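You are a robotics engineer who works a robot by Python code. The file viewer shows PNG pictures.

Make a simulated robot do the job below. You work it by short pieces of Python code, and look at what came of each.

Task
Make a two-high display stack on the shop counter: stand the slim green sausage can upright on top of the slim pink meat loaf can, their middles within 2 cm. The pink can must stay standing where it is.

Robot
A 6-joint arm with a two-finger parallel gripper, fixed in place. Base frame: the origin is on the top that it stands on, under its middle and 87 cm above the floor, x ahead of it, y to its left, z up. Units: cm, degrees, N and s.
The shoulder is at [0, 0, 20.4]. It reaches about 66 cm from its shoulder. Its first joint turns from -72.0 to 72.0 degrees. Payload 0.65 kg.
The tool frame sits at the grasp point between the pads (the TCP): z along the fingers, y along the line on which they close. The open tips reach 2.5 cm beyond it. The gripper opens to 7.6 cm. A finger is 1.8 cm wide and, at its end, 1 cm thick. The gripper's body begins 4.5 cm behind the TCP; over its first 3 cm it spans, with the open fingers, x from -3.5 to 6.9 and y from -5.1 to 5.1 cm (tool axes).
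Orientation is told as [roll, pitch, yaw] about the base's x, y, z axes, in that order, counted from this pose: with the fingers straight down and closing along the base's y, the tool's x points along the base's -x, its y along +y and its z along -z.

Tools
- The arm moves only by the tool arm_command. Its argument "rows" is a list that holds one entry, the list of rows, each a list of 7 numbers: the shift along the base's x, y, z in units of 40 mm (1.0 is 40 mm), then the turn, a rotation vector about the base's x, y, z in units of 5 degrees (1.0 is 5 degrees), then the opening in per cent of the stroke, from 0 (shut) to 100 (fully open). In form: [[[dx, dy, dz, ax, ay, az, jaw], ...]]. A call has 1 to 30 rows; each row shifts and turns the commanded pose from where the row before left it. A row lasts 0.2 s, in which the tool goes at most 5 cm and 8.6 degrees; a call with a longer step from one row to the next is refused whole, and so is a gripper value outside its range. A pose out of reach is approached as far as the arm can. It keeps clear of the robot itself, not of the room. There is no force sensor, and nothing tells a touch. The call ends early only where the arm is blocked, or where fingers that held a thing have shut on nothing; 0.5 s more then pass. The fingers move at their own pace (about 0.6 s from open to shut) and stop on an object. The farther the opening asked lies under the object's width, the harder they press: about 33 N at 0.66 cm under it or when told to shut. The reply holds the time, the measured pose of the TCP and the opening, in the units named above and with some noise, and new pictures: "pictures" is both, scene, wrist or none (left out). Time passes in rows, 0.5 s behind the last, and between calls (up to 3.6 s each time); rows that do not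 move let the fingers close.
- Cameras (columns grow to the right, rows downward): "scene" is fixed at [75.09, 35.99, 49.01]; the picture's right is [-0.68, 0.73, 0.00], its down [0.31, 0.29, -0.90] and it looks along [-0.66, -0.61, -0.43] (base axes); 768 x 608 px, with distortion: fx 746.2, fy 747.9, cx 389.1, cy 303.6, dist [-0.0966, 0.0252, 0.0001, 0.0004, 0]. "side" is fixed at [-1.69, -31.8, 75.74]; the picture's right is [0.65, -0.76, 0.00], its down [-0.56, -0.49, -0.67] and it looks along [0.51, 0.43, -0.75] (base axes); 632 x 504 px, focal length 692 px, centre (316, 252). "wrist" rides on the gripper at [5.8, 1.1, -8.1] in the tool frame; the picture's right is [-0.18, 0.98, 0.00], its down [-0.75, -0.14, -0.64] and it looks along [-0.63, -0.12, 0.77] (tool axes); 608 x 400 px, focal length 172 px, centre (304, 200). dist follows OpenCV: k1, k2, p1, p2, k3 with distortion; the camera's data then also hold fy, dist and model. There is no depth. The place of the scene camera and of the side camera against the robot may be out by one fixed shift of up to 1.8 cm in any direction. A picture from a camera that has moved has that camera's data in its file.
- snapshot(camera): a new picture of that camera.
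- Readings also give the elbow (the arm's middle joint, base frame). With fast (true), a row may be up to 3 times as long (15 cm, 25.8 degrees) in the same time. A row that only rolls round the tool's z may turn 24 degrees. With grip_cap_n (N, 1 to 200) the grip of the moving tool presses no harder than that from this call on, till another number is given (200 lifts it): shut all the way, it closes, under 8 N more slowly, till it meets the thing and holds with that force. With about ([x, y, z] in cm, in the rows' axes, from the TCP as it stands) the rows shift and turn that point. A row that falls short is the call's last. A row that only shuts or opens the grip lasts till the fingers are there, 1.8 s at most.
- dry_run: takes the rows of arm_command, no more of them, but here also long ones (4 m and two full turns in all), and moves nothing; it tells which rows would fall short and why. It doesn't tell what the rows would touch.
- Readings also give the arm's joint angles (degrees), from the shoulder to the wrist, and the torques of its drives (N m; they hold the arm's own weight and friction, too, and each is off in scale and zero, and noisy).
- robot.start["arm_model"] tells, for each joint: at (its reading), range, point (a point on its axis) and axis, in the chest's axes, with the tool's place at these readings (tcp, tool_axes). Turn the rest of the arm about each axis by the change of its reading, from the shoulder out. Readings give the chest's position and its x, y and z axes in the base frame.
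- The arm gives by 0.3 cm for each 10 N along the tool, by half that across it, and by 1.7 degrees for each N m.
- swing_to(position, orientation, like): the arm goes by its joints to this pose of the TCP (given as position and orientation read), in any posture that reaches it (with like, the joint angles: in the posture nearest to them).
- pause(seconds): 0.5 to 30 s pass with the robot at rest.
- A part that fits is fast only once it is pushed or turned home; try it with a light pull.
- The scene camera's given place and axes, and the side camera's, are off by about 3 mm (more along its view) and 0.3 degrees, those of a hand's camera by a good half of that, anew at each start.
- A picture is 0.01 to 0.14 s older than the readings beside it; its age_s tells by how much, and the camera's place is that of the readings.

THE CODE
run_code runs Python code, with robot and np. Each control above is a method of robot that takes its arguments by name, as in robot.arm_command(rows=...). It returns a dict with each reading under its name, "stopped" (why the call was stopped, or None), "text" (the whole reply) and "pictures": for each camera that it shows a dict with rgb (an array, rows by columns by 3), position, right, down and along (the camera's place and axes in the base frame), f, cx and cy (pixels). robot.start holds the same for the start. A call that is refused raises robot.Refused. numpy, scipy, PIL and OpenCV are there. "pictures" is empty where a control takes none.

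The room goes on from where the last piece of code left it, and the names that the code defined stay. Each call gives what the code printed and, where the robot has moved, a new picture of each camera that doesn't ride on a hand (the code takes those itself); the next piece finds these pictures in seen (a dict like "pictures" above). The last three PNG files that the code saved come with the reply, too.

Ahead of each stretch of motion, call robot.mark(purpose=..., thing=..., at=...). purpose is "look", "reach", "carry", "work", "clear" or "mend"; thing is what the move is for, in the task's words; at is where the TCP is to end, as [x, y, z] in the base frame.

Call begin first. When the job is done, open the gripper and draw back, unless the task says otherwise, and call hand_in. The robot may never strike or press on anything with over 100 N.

Request:
begin()

```text
The code runs in /workdir/runs/start0.
t: 0.0
position: [26.8, 8.83, 35.24]
orientation: [0.0, -0.1, 0.0]
finger_gap: 7.58
joint angles: [-18.3, 5.2, 0.0, 54.8, 0.1, 89.9, 18.2]
joint torques: [-0.25, -4.38, 0.34, -3.91, 0.01, 0.04, 0.02]
elbow: [1.7, 0.93, 40.39]
chest position: [-0.02, -0.03, 20.44]
chest axes: [[1.0, -0.0002, 0.0], [0.0002, 1.0, 0.0], [0.0, 0.0, 1.0]]
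at 0 s; pictures: scene, side
```

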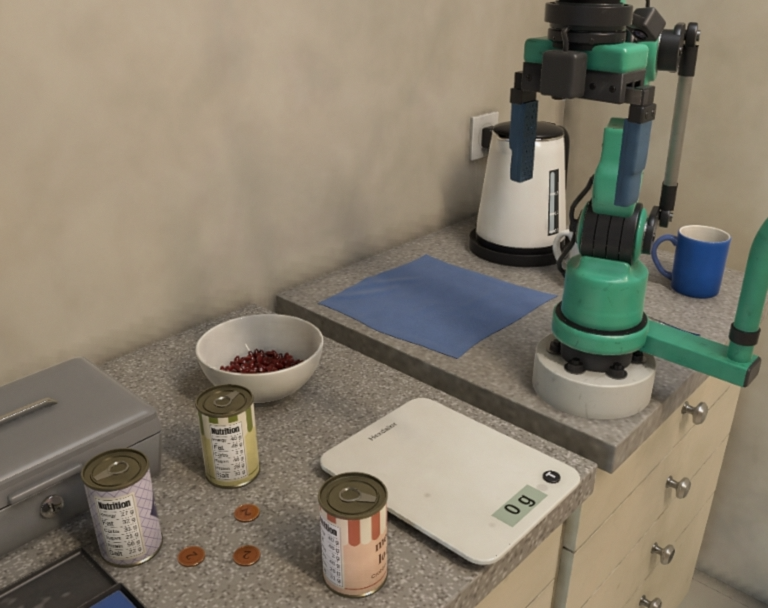

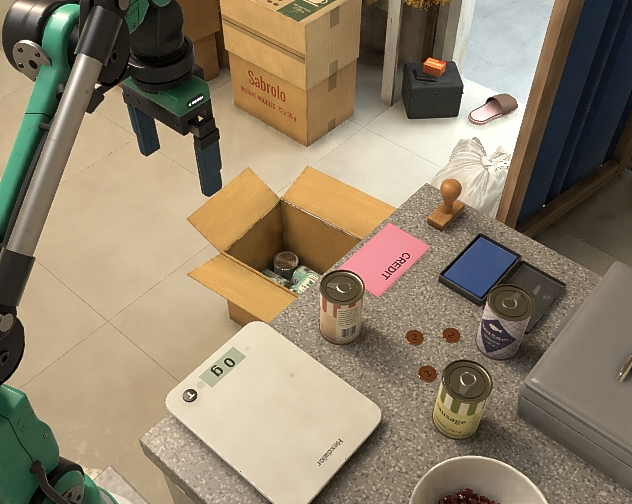

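```python
from PIL import Image
s=robot.start
print({k:v for k,v in s.items() if k!='pictures'})
for k,p in s['pictures'].items():
    print(k,{a:b for a,b in p.items() if a!='rgb'})
def crop(rgb,box,sc,name):
    im=Image.fromarray(rgb).crop(box); im=im.resize((im.width*sc,im.height*sc),Image.BICUBIC); im.save(name)
crop(s['pictures']['scene']['rgb'],(60,360,420,608),4,'a.png')
crop(s['pictures']['side']['rgb'],(300,250,560,460),5,'b.png')
w=robot.snapshot(camera='wrist')
print(w['text'])
pw=w['pictures']['wrist']
print({a:b for a,b in pw.items() if a!='rgb'})
crop(pw['rgb'],(0,0,608,400),2,'c.png')
```

```text
{'stopped': None, 'text': 't: 0.0\nposition: [26.8, 8.83, 35.24]\norientation: [0.0, -0.1, 0.0]\nfinger_gap: 7.58\njoint angles: [-18.3, 5.2, 0.0, 54.8, 0.1, 89.9, 18.2]\njoint torques: [-0.25, -4.38, 0.34, -3.91, 0.01, 0.04, 0.02]\nelbow: [1.7, 0.93, 40.39]\nchest position: [-0.02, -0.03, 20.44]\nchest axes: [[1.0, -0.0002, 0.0], [0.0002, 1.0, 0.0], [0.0, 0.0, 1.0]]', 't': 0.0, 'position': [26.8, 8.83, 35.24], 'orientation': [0.0, -0.1, 0.0], 'finger_gap': 7.58, 'joint angles': [-18.3, 5.2, 0.0, 54.8, 0.1, 89.9, 18.2], 'joint torques': [-0.25, -4.38, 0.34, -3.91, 0.01, 0.04, 0.02], 'elbow': [1.7, 0.93, 40.39], 'chest position': [-0.02, -0.03, 20.44], 'chest axes': [[1.0, -0.0002, 0.0], [0.0002, 1.0, 0.0], [0.0, 0.0, 1.0]], 'arm_model': {'at': [-18.28, 5.19, 0.0, 54.83, 0.07, 89.88, 18.24], 'range': [[-69.0, 69.0], [-52.0, 84.0], [0.0, 0.0], [28.0, 167.0], [-164.0, 164.0], [-115.0, 115.0], [-172.0, 172.0]], 'point': [[0.0, 0.0, -10.4], [0.0, 0.0, 0.0], [0.51, 0.17, 5.98], [1.72, 0.57, 19.92], [17.24, 5.69, 31.44], [26.74, 8.83, 31.44], [26.75, 8.84, 25.54]], 'axis': [[0.0, 0.0, -1.0], [0.0, 0.0, 0.0], [0.0, 0.0, 0.0], [0.0, 0.0, 0.0], [0.9496, 0.3136, 0.0], [-0.3136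, 0.9495, 0.0012], [0.0015, 0.0018, -1.0]], 'slides': [False, False, False, False, False, False, False], 'tcp': [26.76, 8.86, 14.84], 'tool_axes': [[-1.0, -0.0006, -0.0015], [-0.0006, 1.0, 0.0018], [0.0015, 0.0018, -1.0]]}}
scene {'position': array([75.09, 35.99, 49.01]), 'right': array([-0.6803,  0.7329,  0.    ]), 'down': array([ 0.3138,  0.2913, -0.9037]), 'along': array([-0.6624, -0.6148, -0.4281]), 'f': 746.2, 'cx': 389.1, 'cy': 303.6, 'fy': 747.9, 'dist': array([-0.0966,  0.0252,  0.0001,  0.0004,  0.    ]), 'model': 'radial', 'age_s': 0.091}
wrist {'position': array([20.99,  9.97, 43.11]), 'right': array([0.1829, 0.9831, 0.0024]), 'down': array([ 0.7525, -0.1415,  0.6432]), 'along': array([ 0.6327, -0.1158, -0.7657]), 'f': 172.2, 'cx': 304.0, 'cy': 200.0, 'age_s': 0.044}
side {'position': array([ -1.69, -31.8 ,  75.74]), 'right': array([ 0.6519, -0.7583,  0.    ]), 'down': array([-0.565 , -0.4857, -0.667 ]), 'along': array([ 0.5058,  0.4348, -0.7451]), 'f': 692.4, 'cx': 316.0, 'cy': 252.0, 'age_s': 0.063}
taken
{'position': array([20.99,  9.97, 43.11]), 'right': array([0.1829, 0.9831, 0.0024]), 'down': array([ 0.7525, -0.1415,  0.6432]), 'along': array([ 0.6327, -0.1158, -0.7657]), 'f': 172.2, 'cx': 304.0, 'cy': 200.0, 'age_s': 0.044}
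at 0 s; pictures: a.png, b.png, c.png
```

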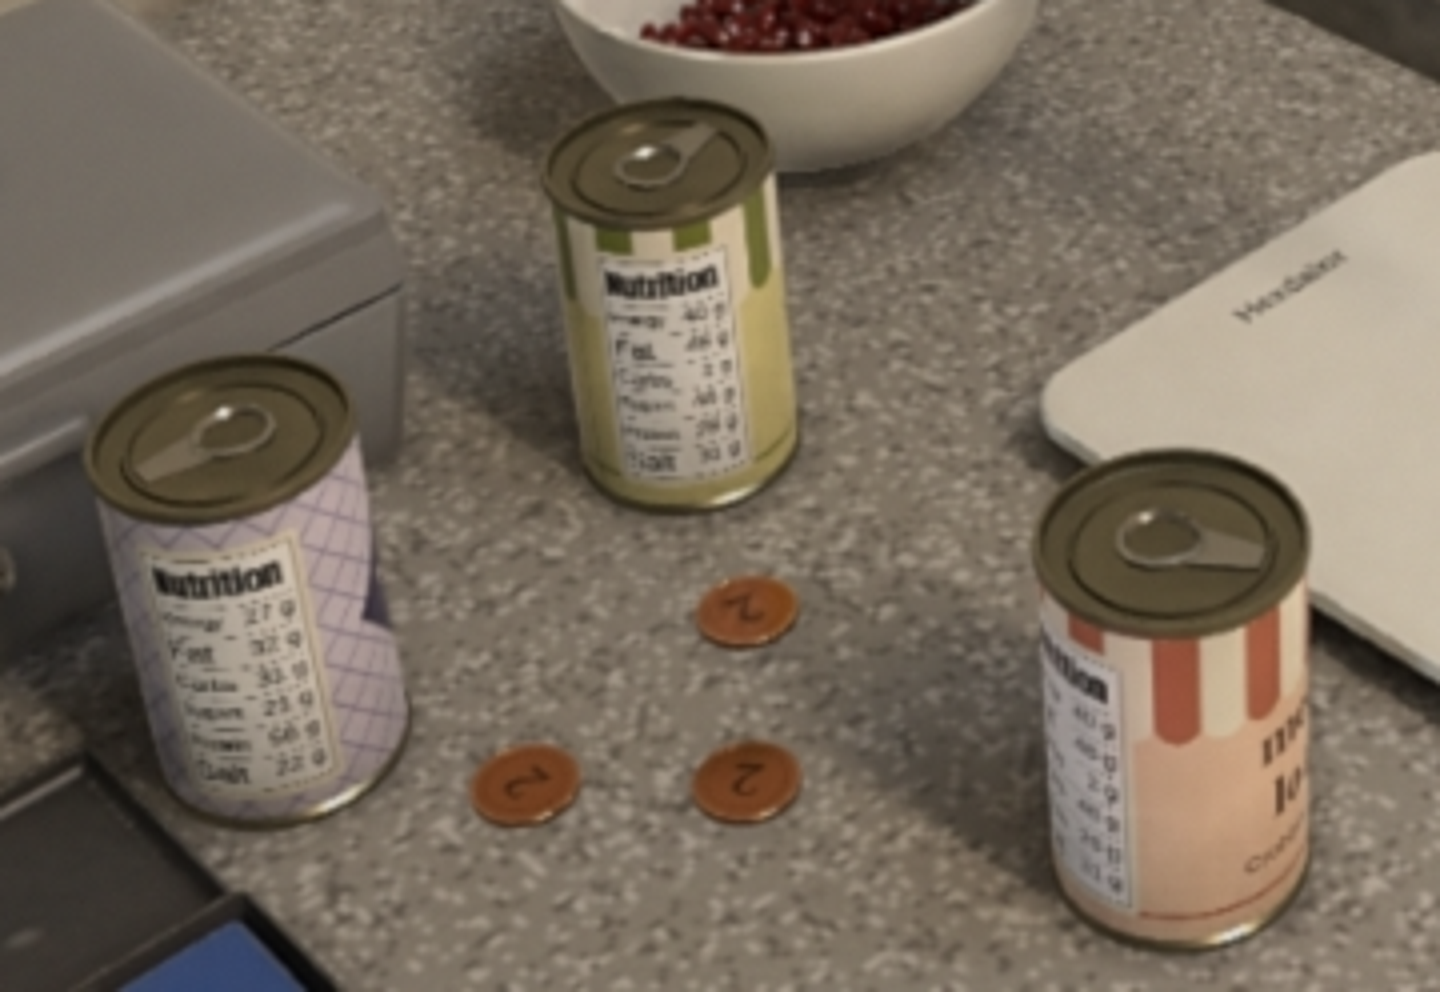

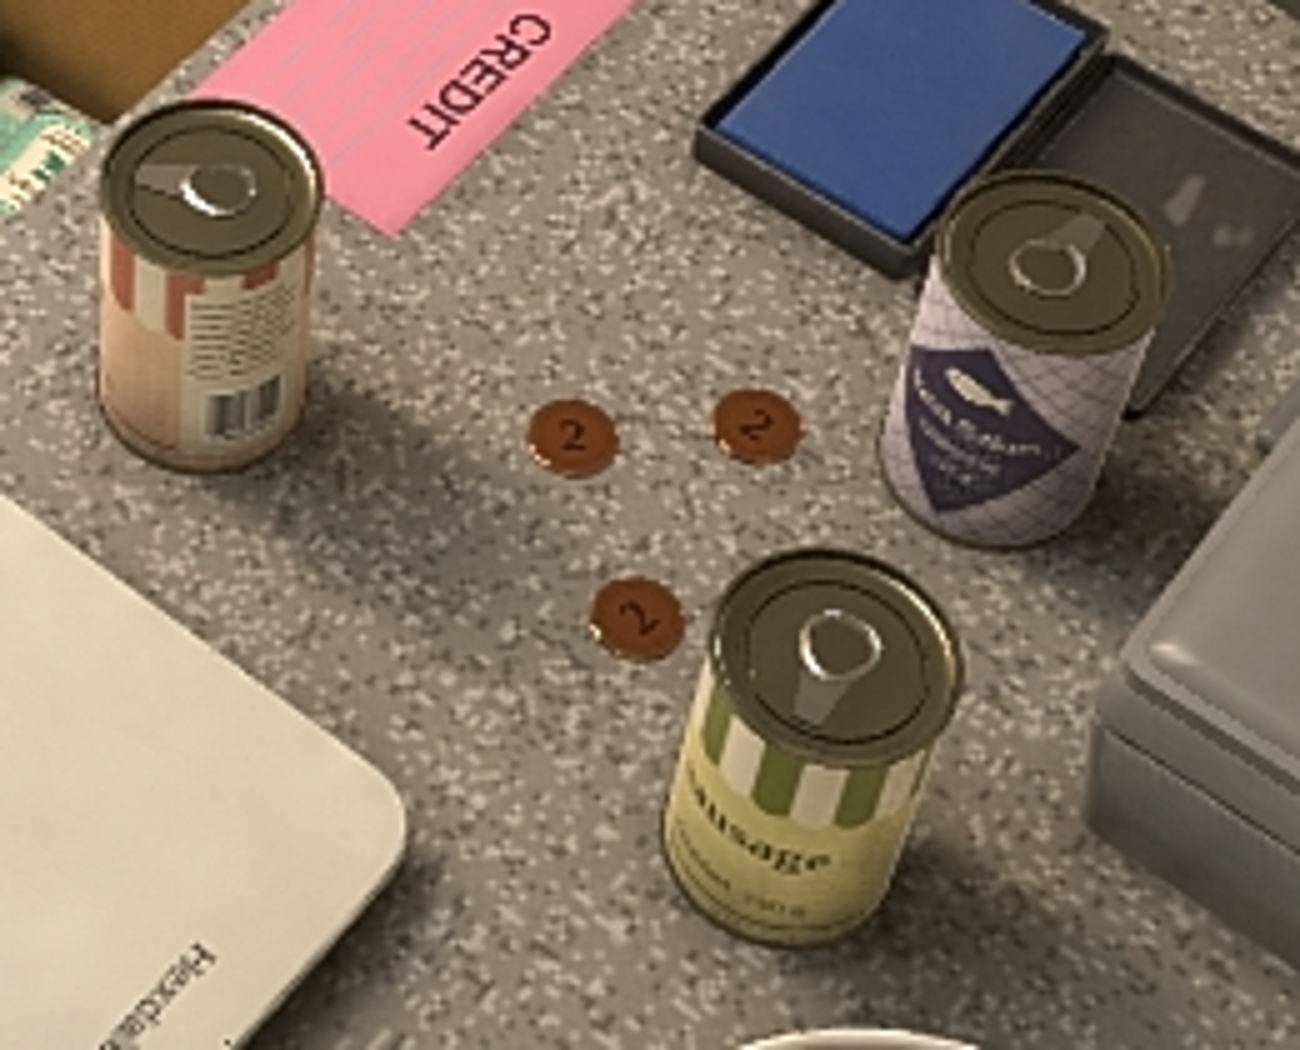

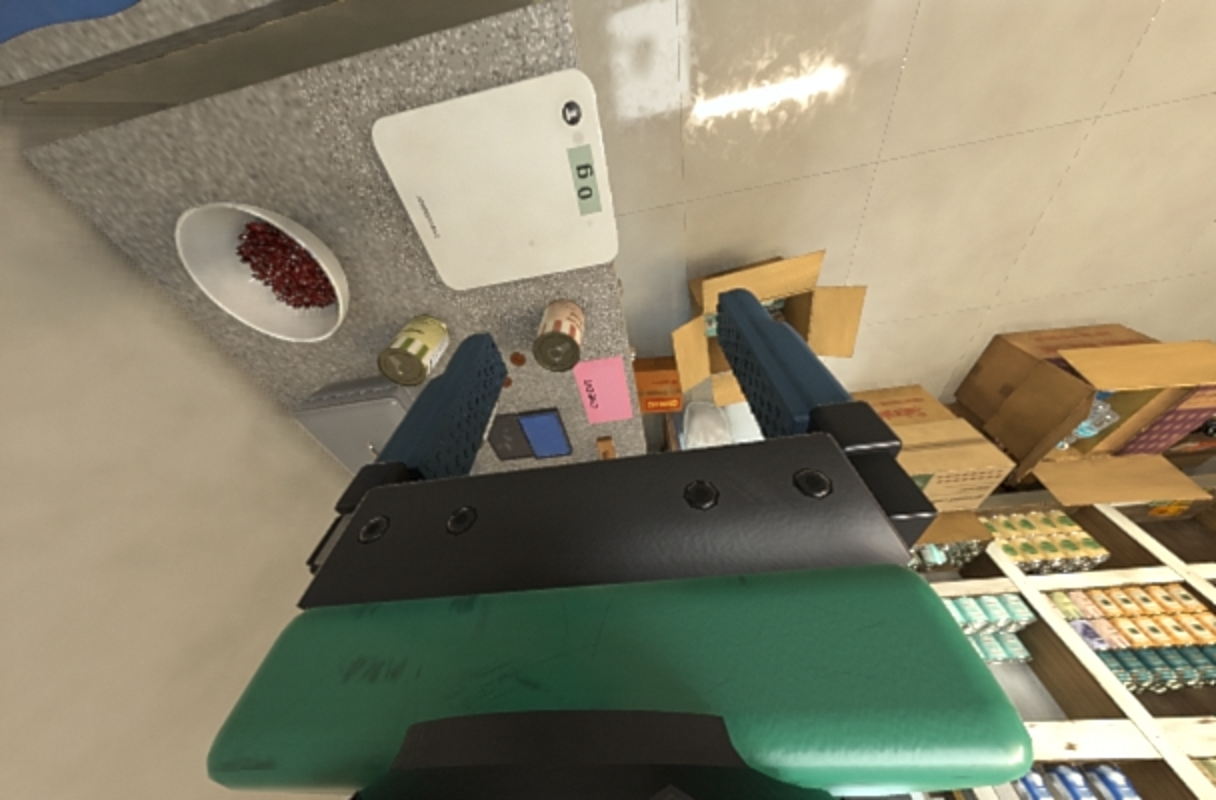

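```python
import cv2
S=s['pictures']['scene'];D=s['pictures']['side'];W0=pw
def ray(c,u,v):
    if 'dist' in c:
        K=np.array([[c['f'],0,c['cx']],[0,c['fy'],c['cy']],[0,0,1.]])
        x,y=cv2.undistortPoints(np.array([[[u,v]]],float),K,np.array(c['dist']))[0,0]
    else: x,y=(u-c['cx'])/c['f'],(v-c['cy'])/c['f']
    d=c['right']*x+c['down']*y+c['along']
    return np.array(c['position'],float),d/np.linalg.norm(d)
def proj(c,P):
    P=np.atleast_2d(P)-c['position']
    z=P@c['along'];x=P@c['right']/z;y=P@c['down']/z
    if 'dist' in c:
        k1,k2,p1,p2,k3=c['dist'];r=x*x+y*y;g=1+k1*r+k2*r*r
        x,y=x*g+2*p1*x*y+p2*(r+2*x*x),y*g+p1*(r+2*y*y)+2*p2*x*y
    return np.stack([c['cx']+c['f']*x,c['cy']+c.get('fy',c['f'])*y],-1)
def tri(rs):
    A=np.zeros((3,3));b=np.zeros(3)
    for o,d in rs:
        M=np.eye(3)-np.outer(d,d);A+=M;b+=M@o
    P=np.linalg.solve(A,b)
    return P.round(2),[round(float(np.linalg.norm(np.cross(P-o,d))),2) for o,d in rs]
sc=lambda u,v:ray(S,u/4+60,v/4+360)
sd=lambda u,v:ray(D,u/5+300,v/5+250)
for n,a,b in [('green',(660,162),(836,657)),('pink',(1172,542),(212,188)),('purple',(221,437),(1052,262)),('c1',(747,611),(637,618)),('c2',(747,782),(573,437)),('c3',(525,785),(757,427))]:
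    P,e=tri([sc(*a),sd(*b)]);print(n,P,e,proj(W0,P)*2)
crop(W0['rgb'],(170,130,330,220),8,'c.png')
crop(S['rgb'],(490,60,690,220),6,'a.png')
crop(D['rgb'],(110,70,250,210),7,'b.png')
for y in (8.83-3.8,8.83+3.8):
    P=[26.8,y,35.24-2.5]
    print((proj(S,P)-[490,60])*6,(proj(D,P)-[110,70])*7,proj(W0,P)*2)
```

```text
green [ 40.29 -18.21   8.78] [0.24, 0.24] [[407.9602165  370.55557633]]
pink [41.57  0.94  8.63] [0.09, 0.09] [[563.77925377 353.9301239 ]]
purple [ 53.39 -16.2    8.66] [0.33, 0.33] [[470.78436066 440.89198427]]
c1 [ 43.34 -11.99   0.13] [0.22, 0.22] [[485.74851837 346.39568642]]
c2 [46.85 -7.5   0.06] [0.19, 0.19] [[523.83652941 361.37940937]]
c3 [ 5.037e+01 -1.102e+01  2.000e-02] [0.24, 0.24] [[510.02919189 383.18626614]]
[[175.05129603 732.78382031]] [[716.06057263 862.4249643 ]] [[500.09542317 354.81930483]]
[[703.02618585 856.93319839]] [[327.82073003 611.06986455]] [[719.2484008  318.55111715]]
at 0 s; pictures: c.png, a.png, b.png
```

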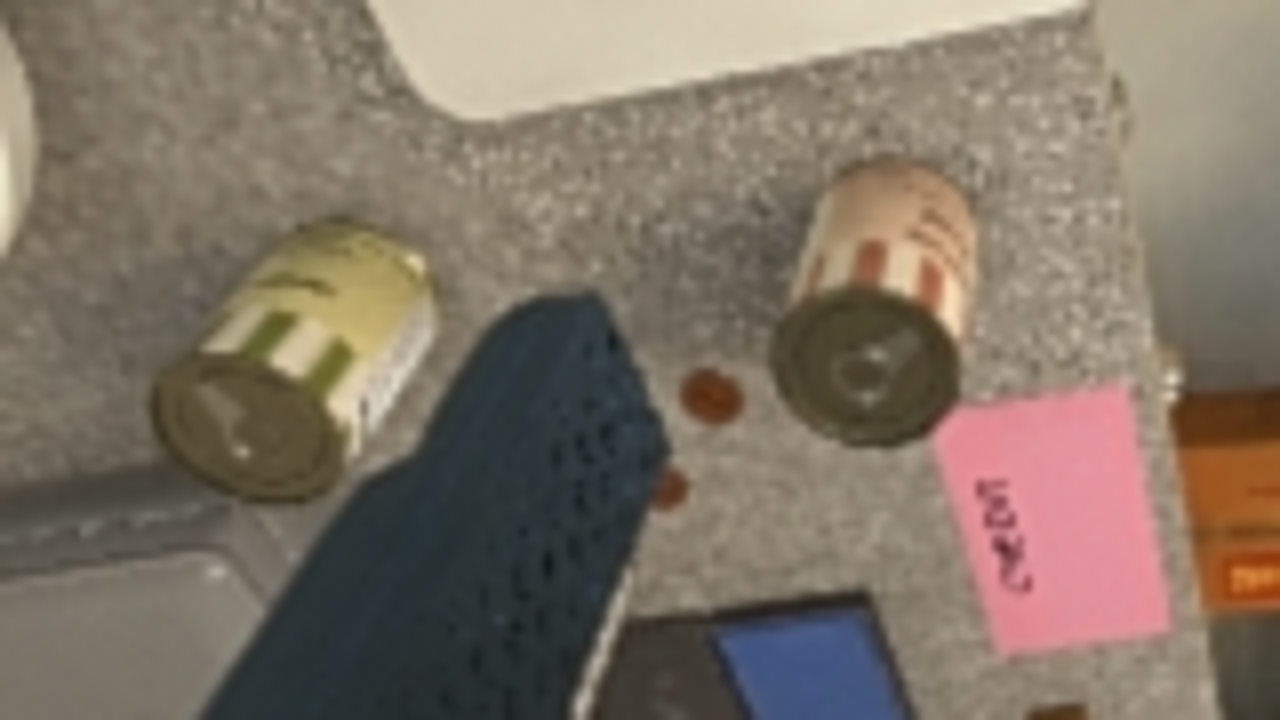

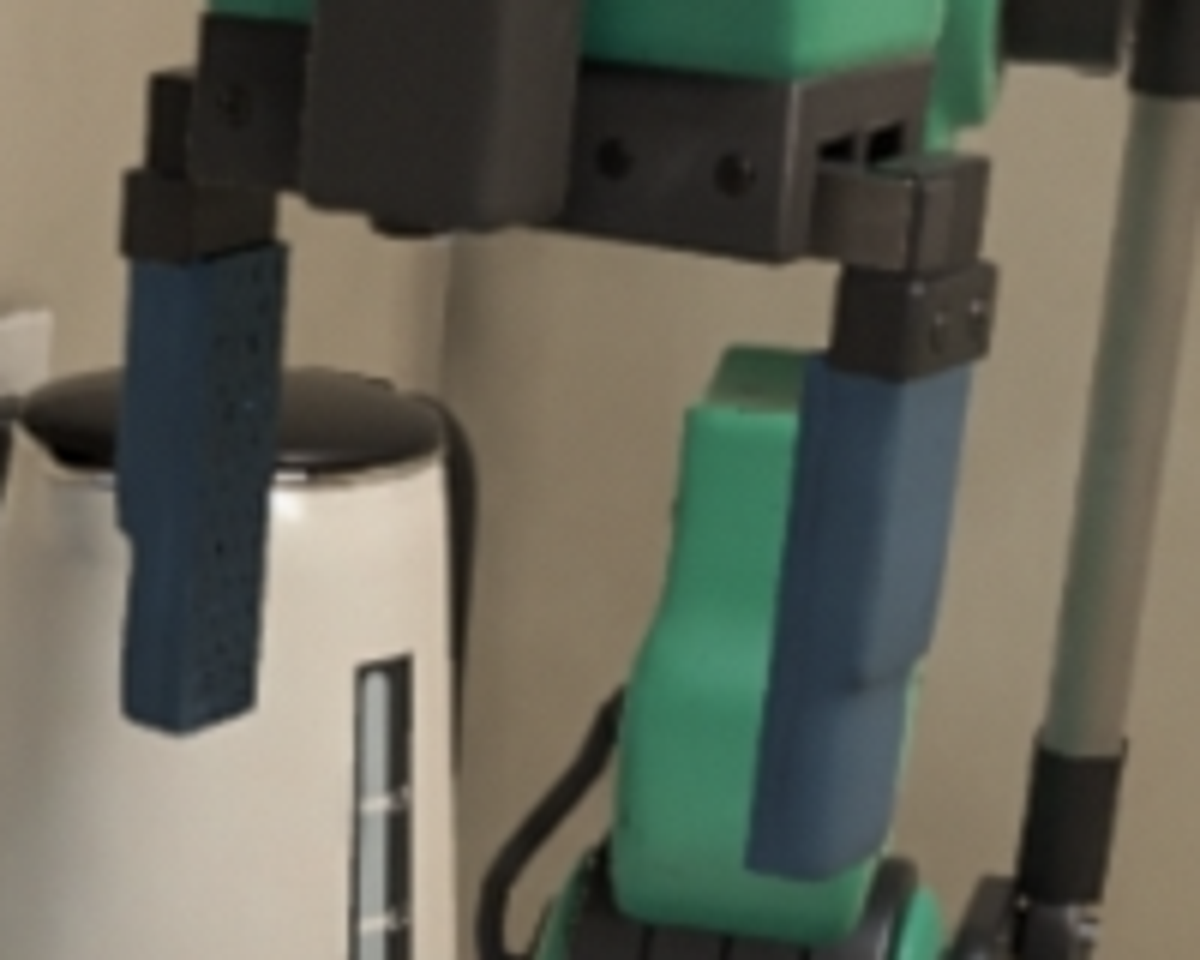

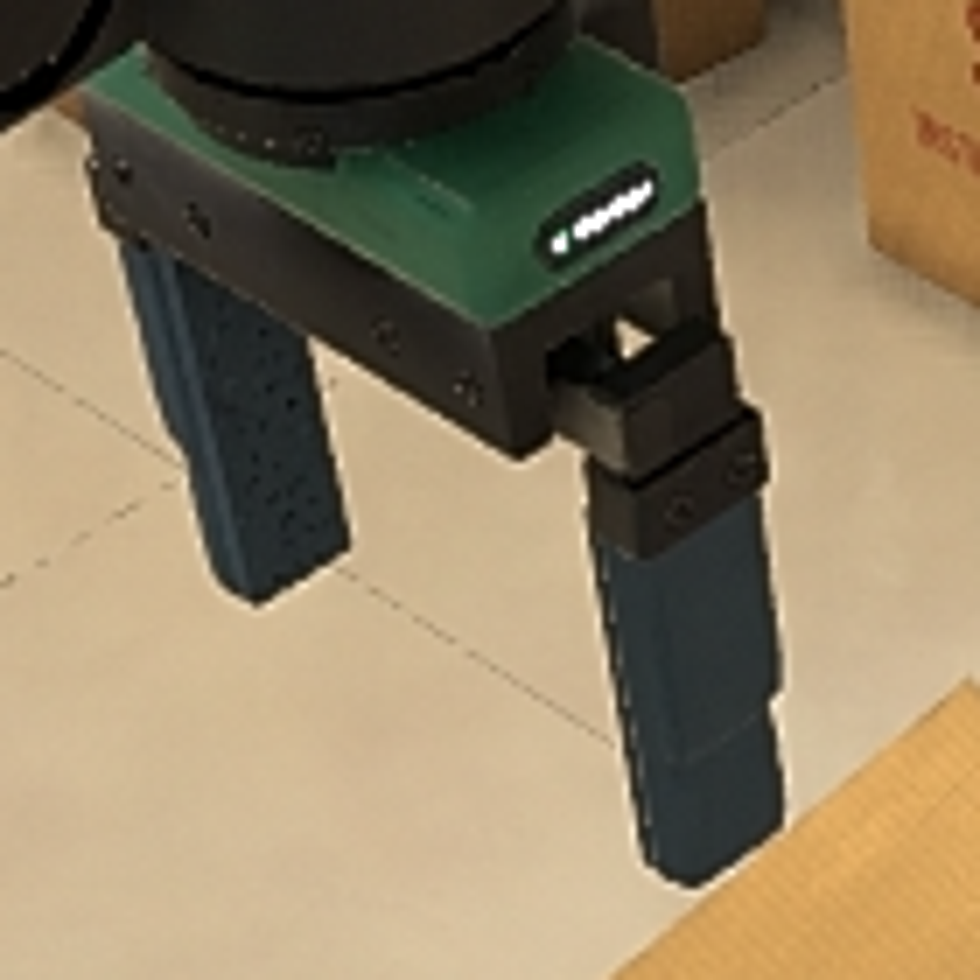

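```python
from scipy.optimize import least_squares
from scipy.spatial.transform import Rotation as R
def adj(c,t,r):
    c=dict(c);M=R.from_rotvec(np.radians(r)).as_matrix()
    c['position']=c['position']+t
    for k in('right','down','along'):c[k]=M@c[k]
    return c
a=lambda u,v:(u/4+60,v/4+360); b=lambda u,v:(u/5+300,v/5+250); wv=lambda u,v:(u/8+170,v/8+130)
obs={'green':[a(660,162),b(836,657),wv(249,428)],'pink':[a(1172,542),b(212,188),wv(865,368)],'purple':[a(221,437),b(1052,262),None],
'c1':[a(747,611),b(637,618),None],'c2':[a(747,782),b(573,437),wv(712,396)],'c3':[a(525,785),b(757,427),wv(660,487)],
'card':[None,b(393,238),wv(930,412)],'T':[(551.5,477),(189.5,395.5),(571/2,113/2)]}
T0=np.array([26.8,8.83,35.24])
kn=[(0,T0+[0.9,-3.8,-2.5],(183/6+490,735/6+60)),(0,T0+[-0.9,-3.8,-2.5],(256/6+490,705/6+60)),(0,T0+[0.9,3.8,-2.5],(745/6+490,867/6+60)),
(1,T0+[-.9,3.8,-2.5],(255/7+110,607/7+70)),(1,T0+[.9,3.8,-2.5],(350/7+110,548/7+70)),(1,T0+[-.9,-3.8,-2.5],(645/7+110,862/7+70)),(1,T0+[0,-4.8,-2.5],(738/7+110,862/7+70))]
names=list(obs)
def cams(x): return [adj(c,x[6*i:6*i+3],x[6*i+3:6*i+6]) for i,c in enumerate((S,D,W0))]
def res(x):
    C=cams(x);r=[]
    for j,n in enumerate(names):
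        P=x[18+3*j:21+3*j]
        for c,o in zip(C,obs[n]):
            if o is not None:r+=list((proj(c,P)[0]-o)/0.5)
    for i,P,o in kn:r+=list((proj(C[i],P)[0]-o)/1.2)
    r+=list(x[0:3]/1)+list(x[3:6]/.25)+list(x[6:9]/1)+list(x[9:12]/.25)+list(x[12:15]/.17)+list(x[15:18]/.2)
    return r
x0=np.r_[np.zeros(18),np.tile([42,-5,3.],len(names))]
f=least_squares(res,x0);print(f.cost,f.x[:18].reshape(3,6).round(2))
for j,n in enumerate(names):print(n,f.x[18+3*j:21+3*j].round(2))
print(np.round(f.fun,1))
S2,D2,W2=cams(f.x)
```

```text
6.2655271976631814 [[-1.2  -1.58 -0.74  0.11  0.08 -0.06]
 [-0.11 -0.57 -0.14 -0.09 -0.03  0.07]
 [ 0.02  0.05  0.11 -0.03 -0.06 -0.02]]
green [ 39.85 -18.72   8.86]
pink [41.14  0.23  8.83]
purple [ 52.76 -16.73   8.84]
c1 [ 42.83 -12.59   0.4 ]
c2 [46.29 -8.15  0.37]
c3 [ 49.76 -11.62   0.35]
card [48.64 -0.46  0.13]
T [20.6   6.78  2.21]
[ 0.1  0.1 -0.2  0.1 -0.3  0.7 -0.4 -0.1 -0.5  0.1  0.3 -0.2  0.4  0.2
  0.6 -0.2  0.   0.   0.1 -0.  -0.2 -0.  -0.3  0.1 -0.   0.3 -0.1  0.
 -0.1 -0.3 -0.5 -0.6 -0.1  0.2  0.   0.4  0.1 -0.1  0.4  0.1  0.4 -0.2
  0.  -0.1  0.9  0.1 -0.7 -0.2 -0.3  0.3  0.6 -0.4 -0.8  0.1  0.6 -0.1
 -1.2 -1.6 -0.7  0.5  0.3 -0.2 -0.1 -0.6 -0.1 -0.3 -0.1  0.3  0.1  0.3
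  0.7 -0.2 -0.3 -0.1]
at 0 s; pictures: none, as the robot has not moved
```

```python
from PIL import ImageDraw
def circ(c,z,r,n=48):
    t=np.linspace(0,2*np.pi,n,endpoint=False);return np.c_[c[0]+r*np.cos(t),c[1]+r*np.sin(t),np.full(n,z)]
def over(c,rgb,box,k,curves,name):
    im=Image.fromarray(rgb).crop(box); im=im.resize((im.width*k,im.height*k),Image.BICUBIC);d=ImageDraw.Draw(im)
    for P in curves:
        for u,v in (proj(c,P)-box[:2])*k:d.ellipse([u-1.5,v-1.5,u+1.5,v+1.5],fill=(0,255,255))
    im.save(name)
G=np.array([39.85,-18.72]);K=np.array([41.14,0.23])
cv=[circ(c,z,2.7) for c in(G,K) for z in(0.15,8.85)]
over(S2,S['rgb'],(170,370,420,608),5,cv,'a.png')
over(D2,D['rgb'],(300,250,520,460),5,cv,'b.png')
over(W2,W0['rgb'],(170,130,330,220),8,cv,'c.png')
```

```text
at 0 s; pictures: a.png, b.png, c.png
```

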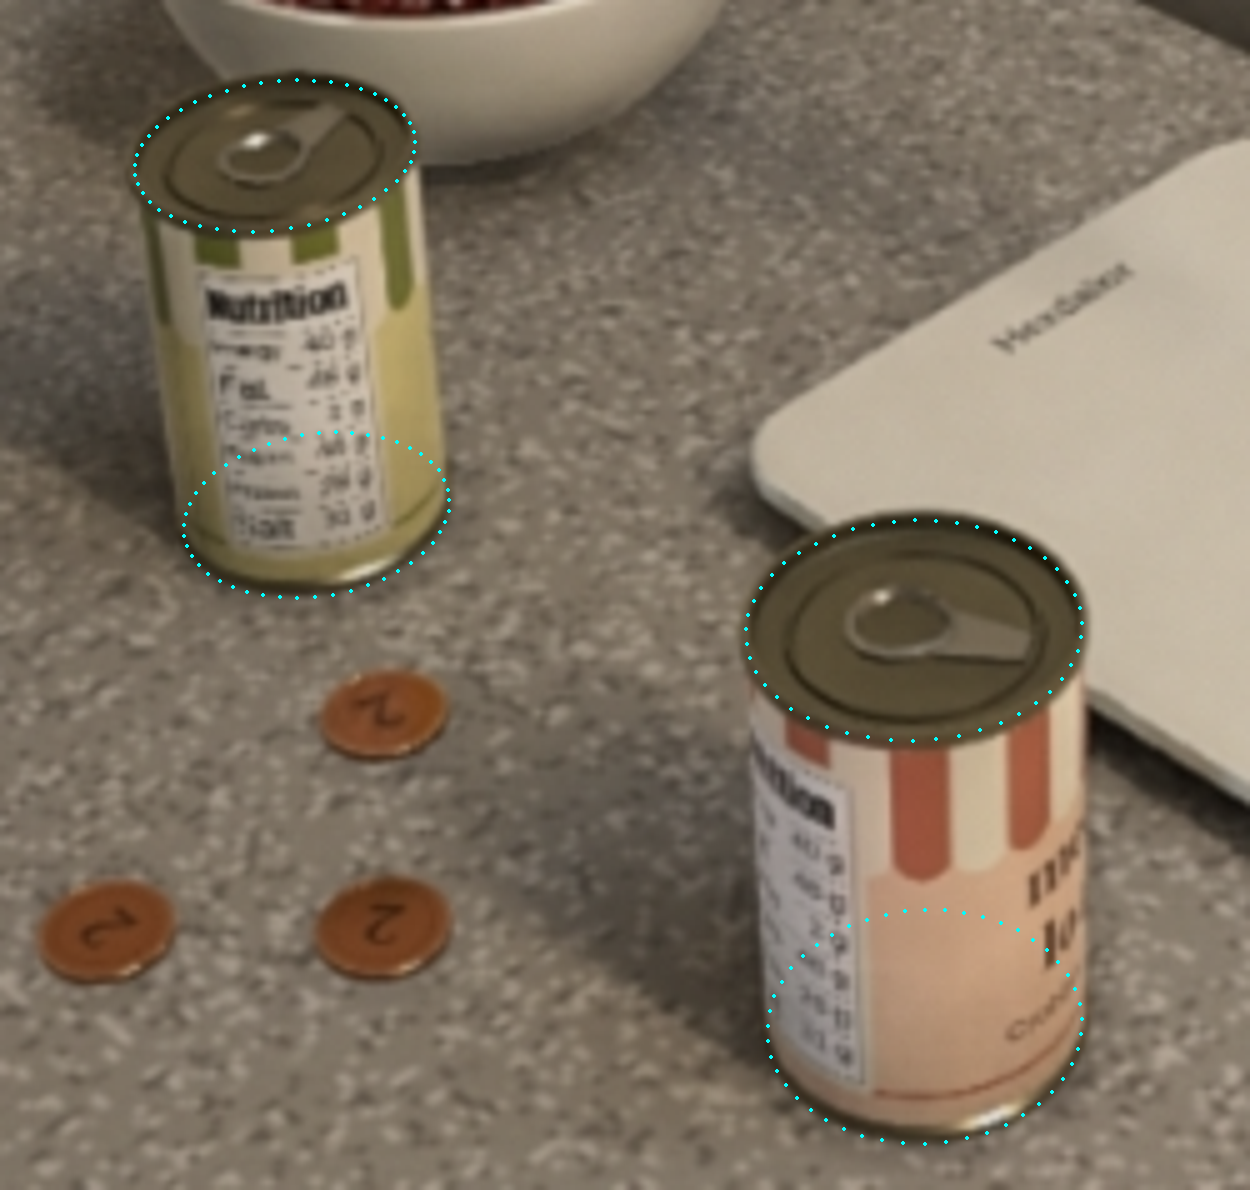

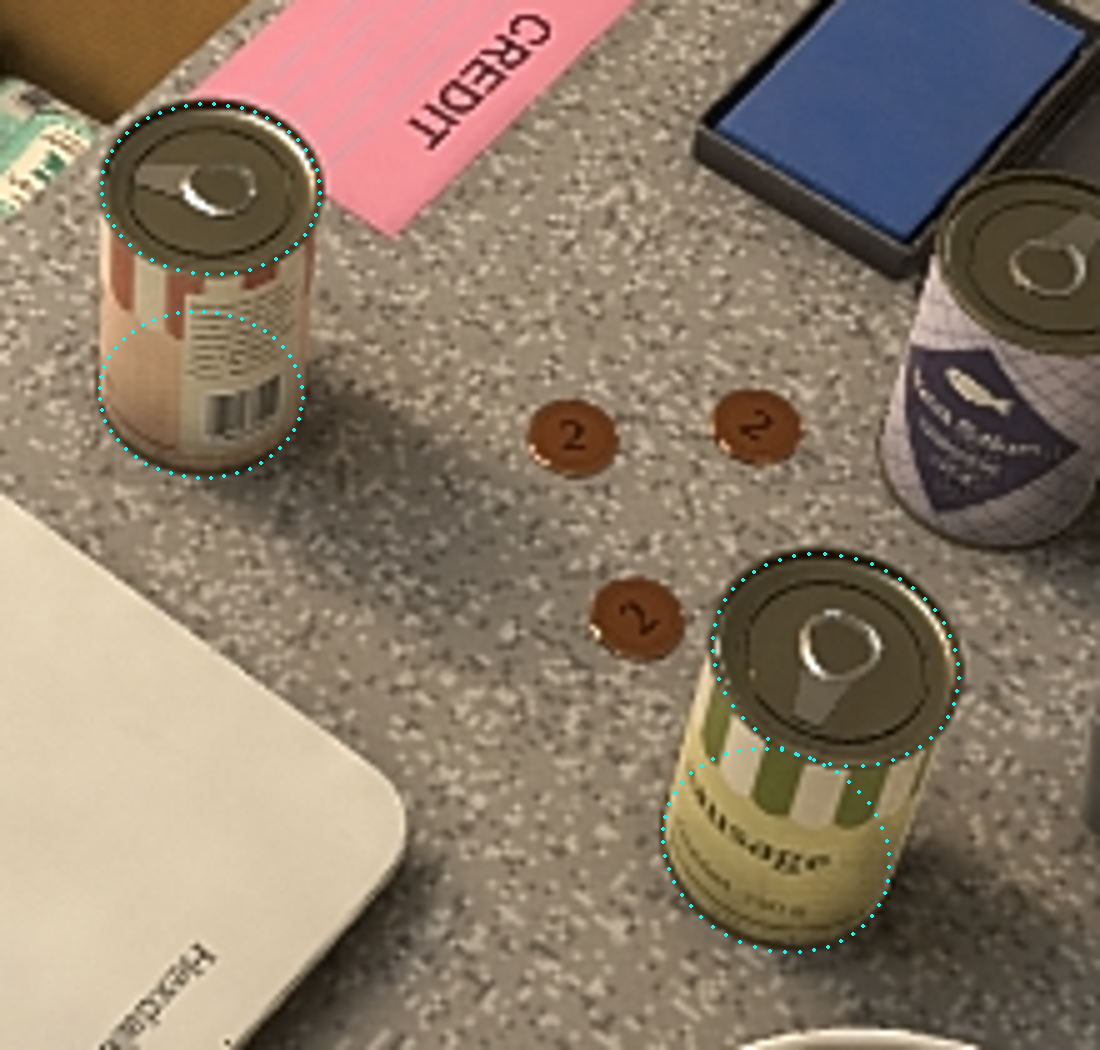

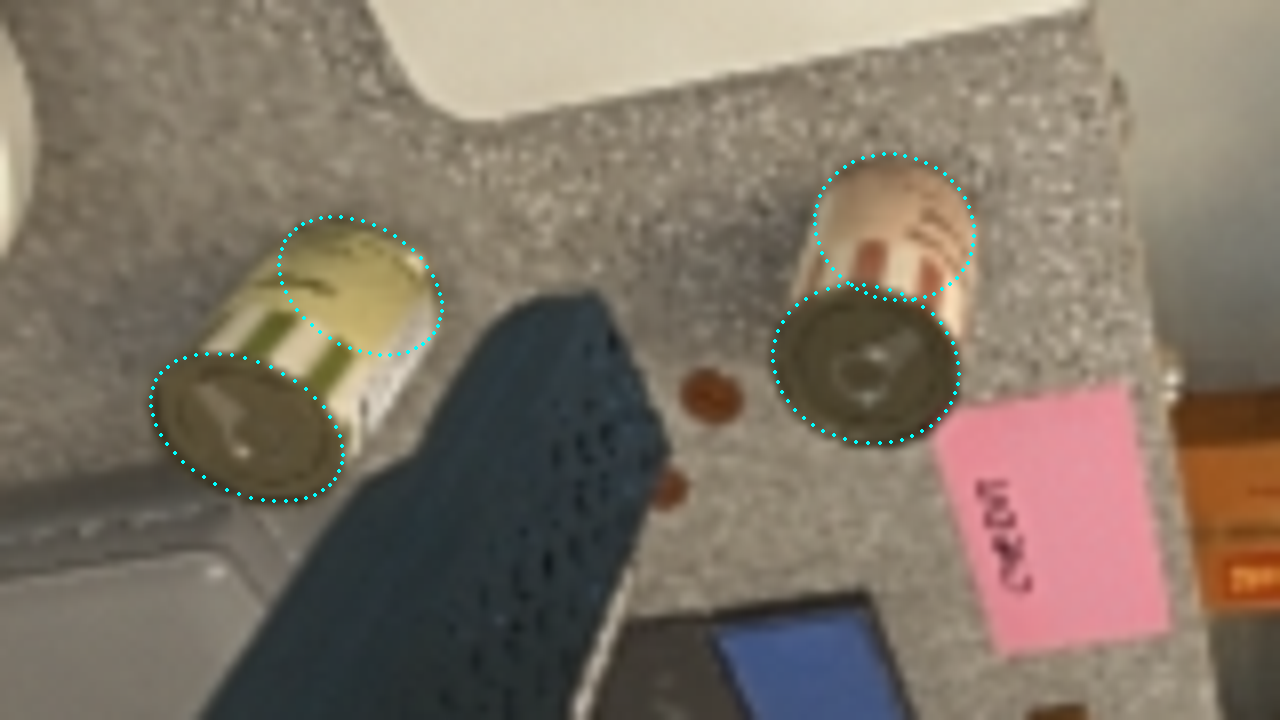

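```python
cmd=np.array([26.8,8.83,35.24])
def bez(pts,n):
    pts=np.array(pts,float);t=np.linspace(0,1,400)[:,None,None];Q=np.repeat(pts[None],400,0)
    while Q.shape[1]>1:Q=Q[:,:-1]*(1-t)+Q[:,1:]*t
    Q=Q[:,0];L=np.r_[0,np.cumsum(np.linalg.norm(np.diff(Q,axis=0),axis=1))]
    u=np.linspace(0,1,n+1);u=(3*u**2-2*u**3)*L[-1]
    return np.stack([np.interp(u,L,Q[:,i]) for i in range(3)],1)
def rows_of(P,jaw): return [[*(d/4).tolist(),0,0,0,jaw] for d in np.diff(P,axis=0)]
tg=np.array([39.85,-18.72,14.0])
rows=rows_of(bez([cmd,[39.85,-18.72,28],tg],15),100)
dr=robot.dry_run(rows=[rows]);print(dr['text'])
print(robot.dry_run(rows=[rows_of(np.array([cmd,tg,[39.85,-18.72,6.2],[39.85,-18.72,19],[41.1,.2,19],[41.1,.2,15],[41.1,.2,26],[34,3,32]]),100)])['text'])
```

```text
every row is in reach
every row is in reach
at 0 s; pictures: scene, side
```

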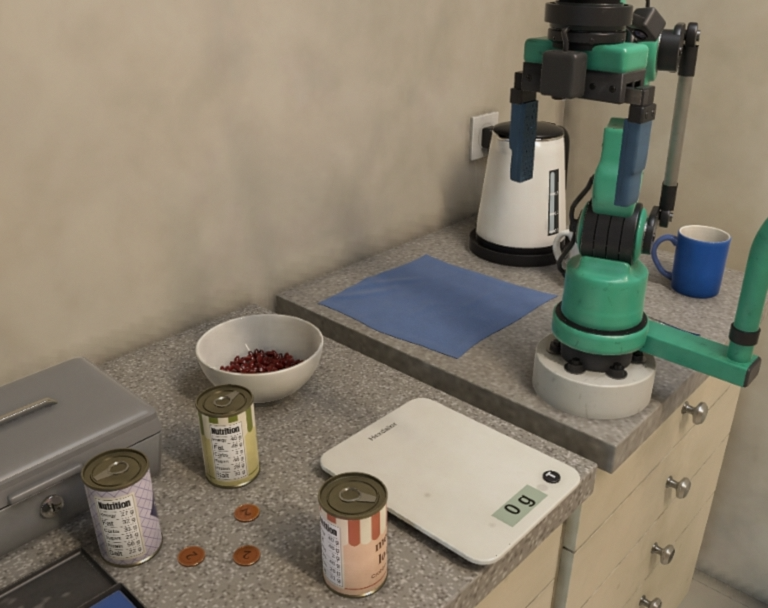

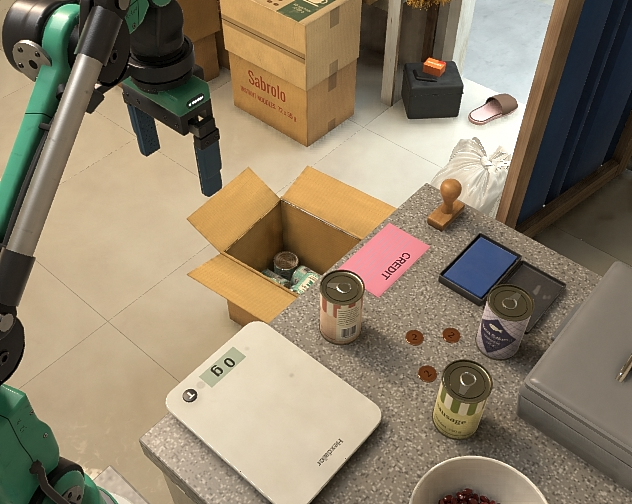

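```python
robot.mark(purpose='reach',thing='slim green sausage can',at=[39.85,-18.72,6.2])
r=robot.arm_command(rows=[rows],pictures='wrist');cmd=tg.copy();print(r['text'])
W1=r['pictures']['wrist'];r1=r
cv=[circ(c,z,2.72) for c in(G,K) for z in(0.2,8.85)]
over(W1,W1['rgb'],(200,80,608,280),4,cv,'c.png')
```

```text
t: 3.4
position: [39.88, -18.72, 14.18]
orientation: [0.0, -0.1, 0.0]
finger_gap: 7.58
joint angles: [25.3, 45.6, 0.0, 100.7, 0.1, 90.0, -25.3]
joint torques: [0.14, -8.09, 0.19, -4.38, -0.03, 0.03, -0.01]
elbow: [12.76, -6.14, 34.33]
joints allow a turn about the tool's z of: [190.0, -140.0]
chest position: [-0.02, -0.03, 20.44]
chest axes: [[1.0, 0.0, 0.0], [0.0, 1.0, 0.0], [0.0, 0.0, 1.0]]
at 3 s; pictures: scene, side, c.png
```

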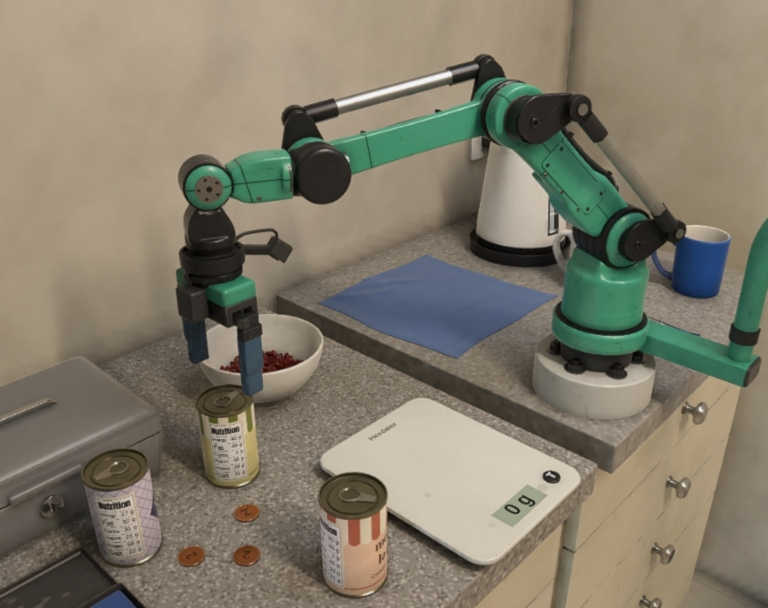

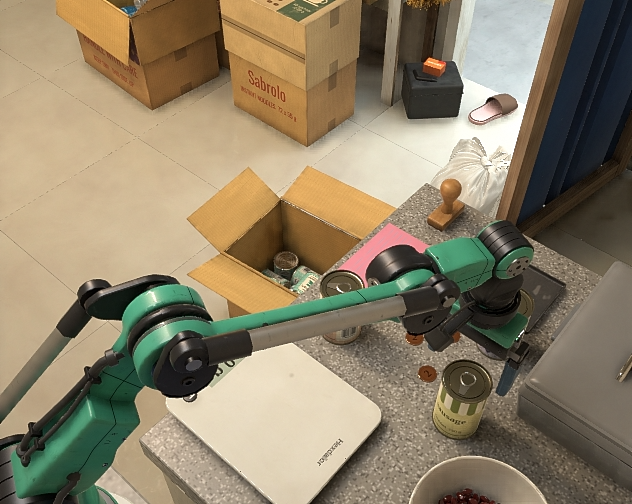

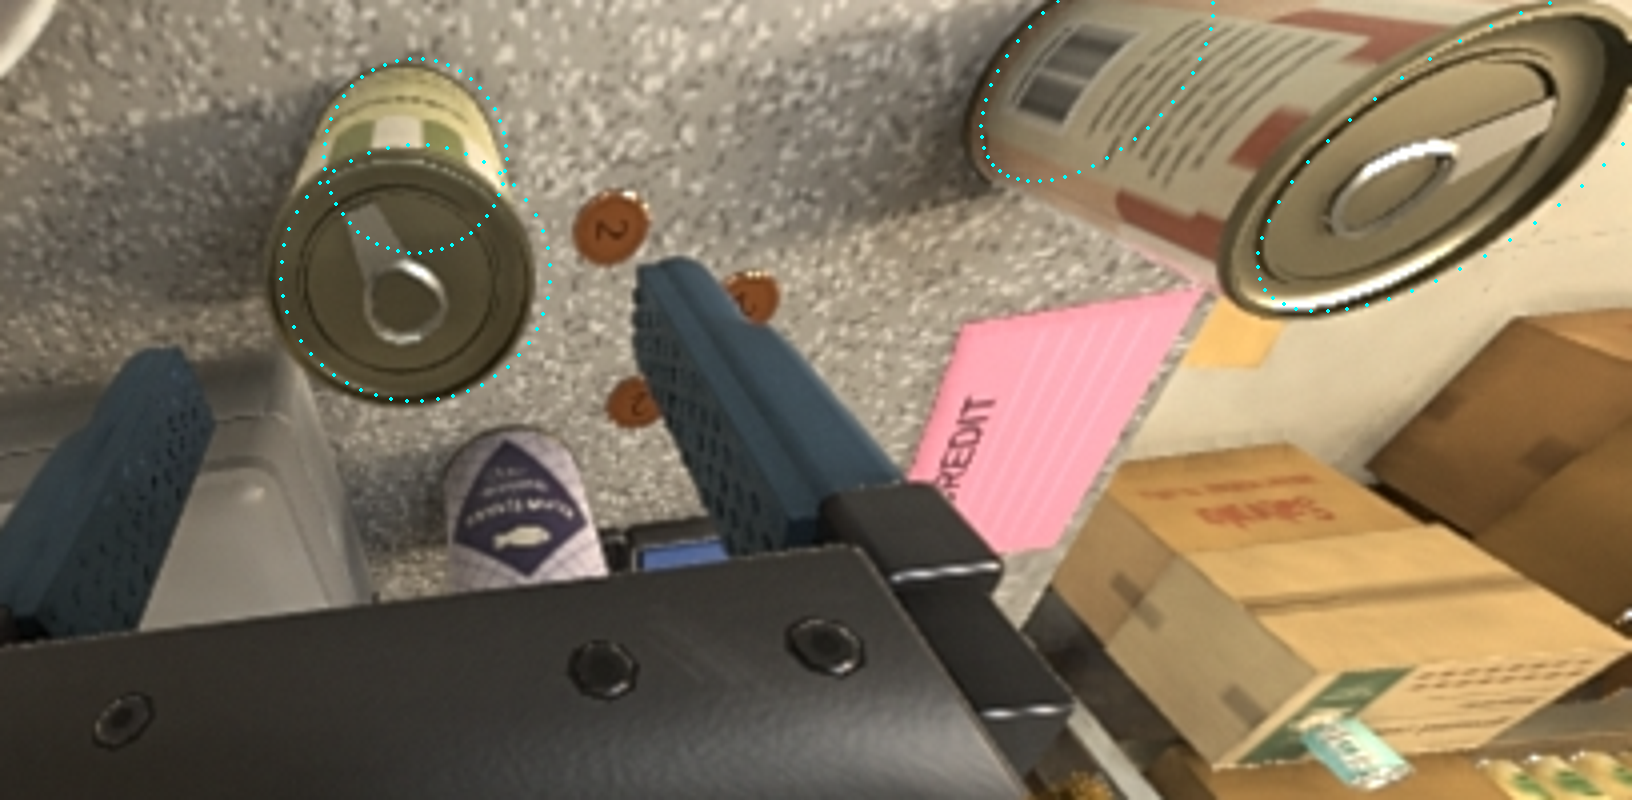

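```python
w=robot.snapshot(camera='wrist');W1=w['pictures']['wrist'];print(W1['position'],r1['pictures']['wrist']['position'],{k:v for k,v in w.items() if k!='pictures'})
T1=W1['position']-W0['position']+T0;print(T1)
def tips(T,g): return np.array([T+[x,sg*(g/2+o),z] for x in(-.9,.9) for sg in(-1,1) for o in (0,) for z in np.linspace(-2.5,2.5,11)])
over(W1,W1['rgb'],(200,80,420,240),6,cv+[tips(T1,7.58)],'c.png')
over(S2,seen['scene']['rgb'],(160,290,300,500),5,cv+[tips(T1,7.58)],'a.png')
over(D2,seen['side']['rgb'],(410,310,560,460),6,cv+[tips(T1,7.58)],'b.png')
```

```text
[ 33.89 -17.62  22.07] [ 33.89 -17.62  22.07] {'stopped': None, 'text': 'taken', 'taken': ''}
[ 39.7  -18.76  14.2 ]
at 3 s; pictures: c.png, a.png, b.png
```

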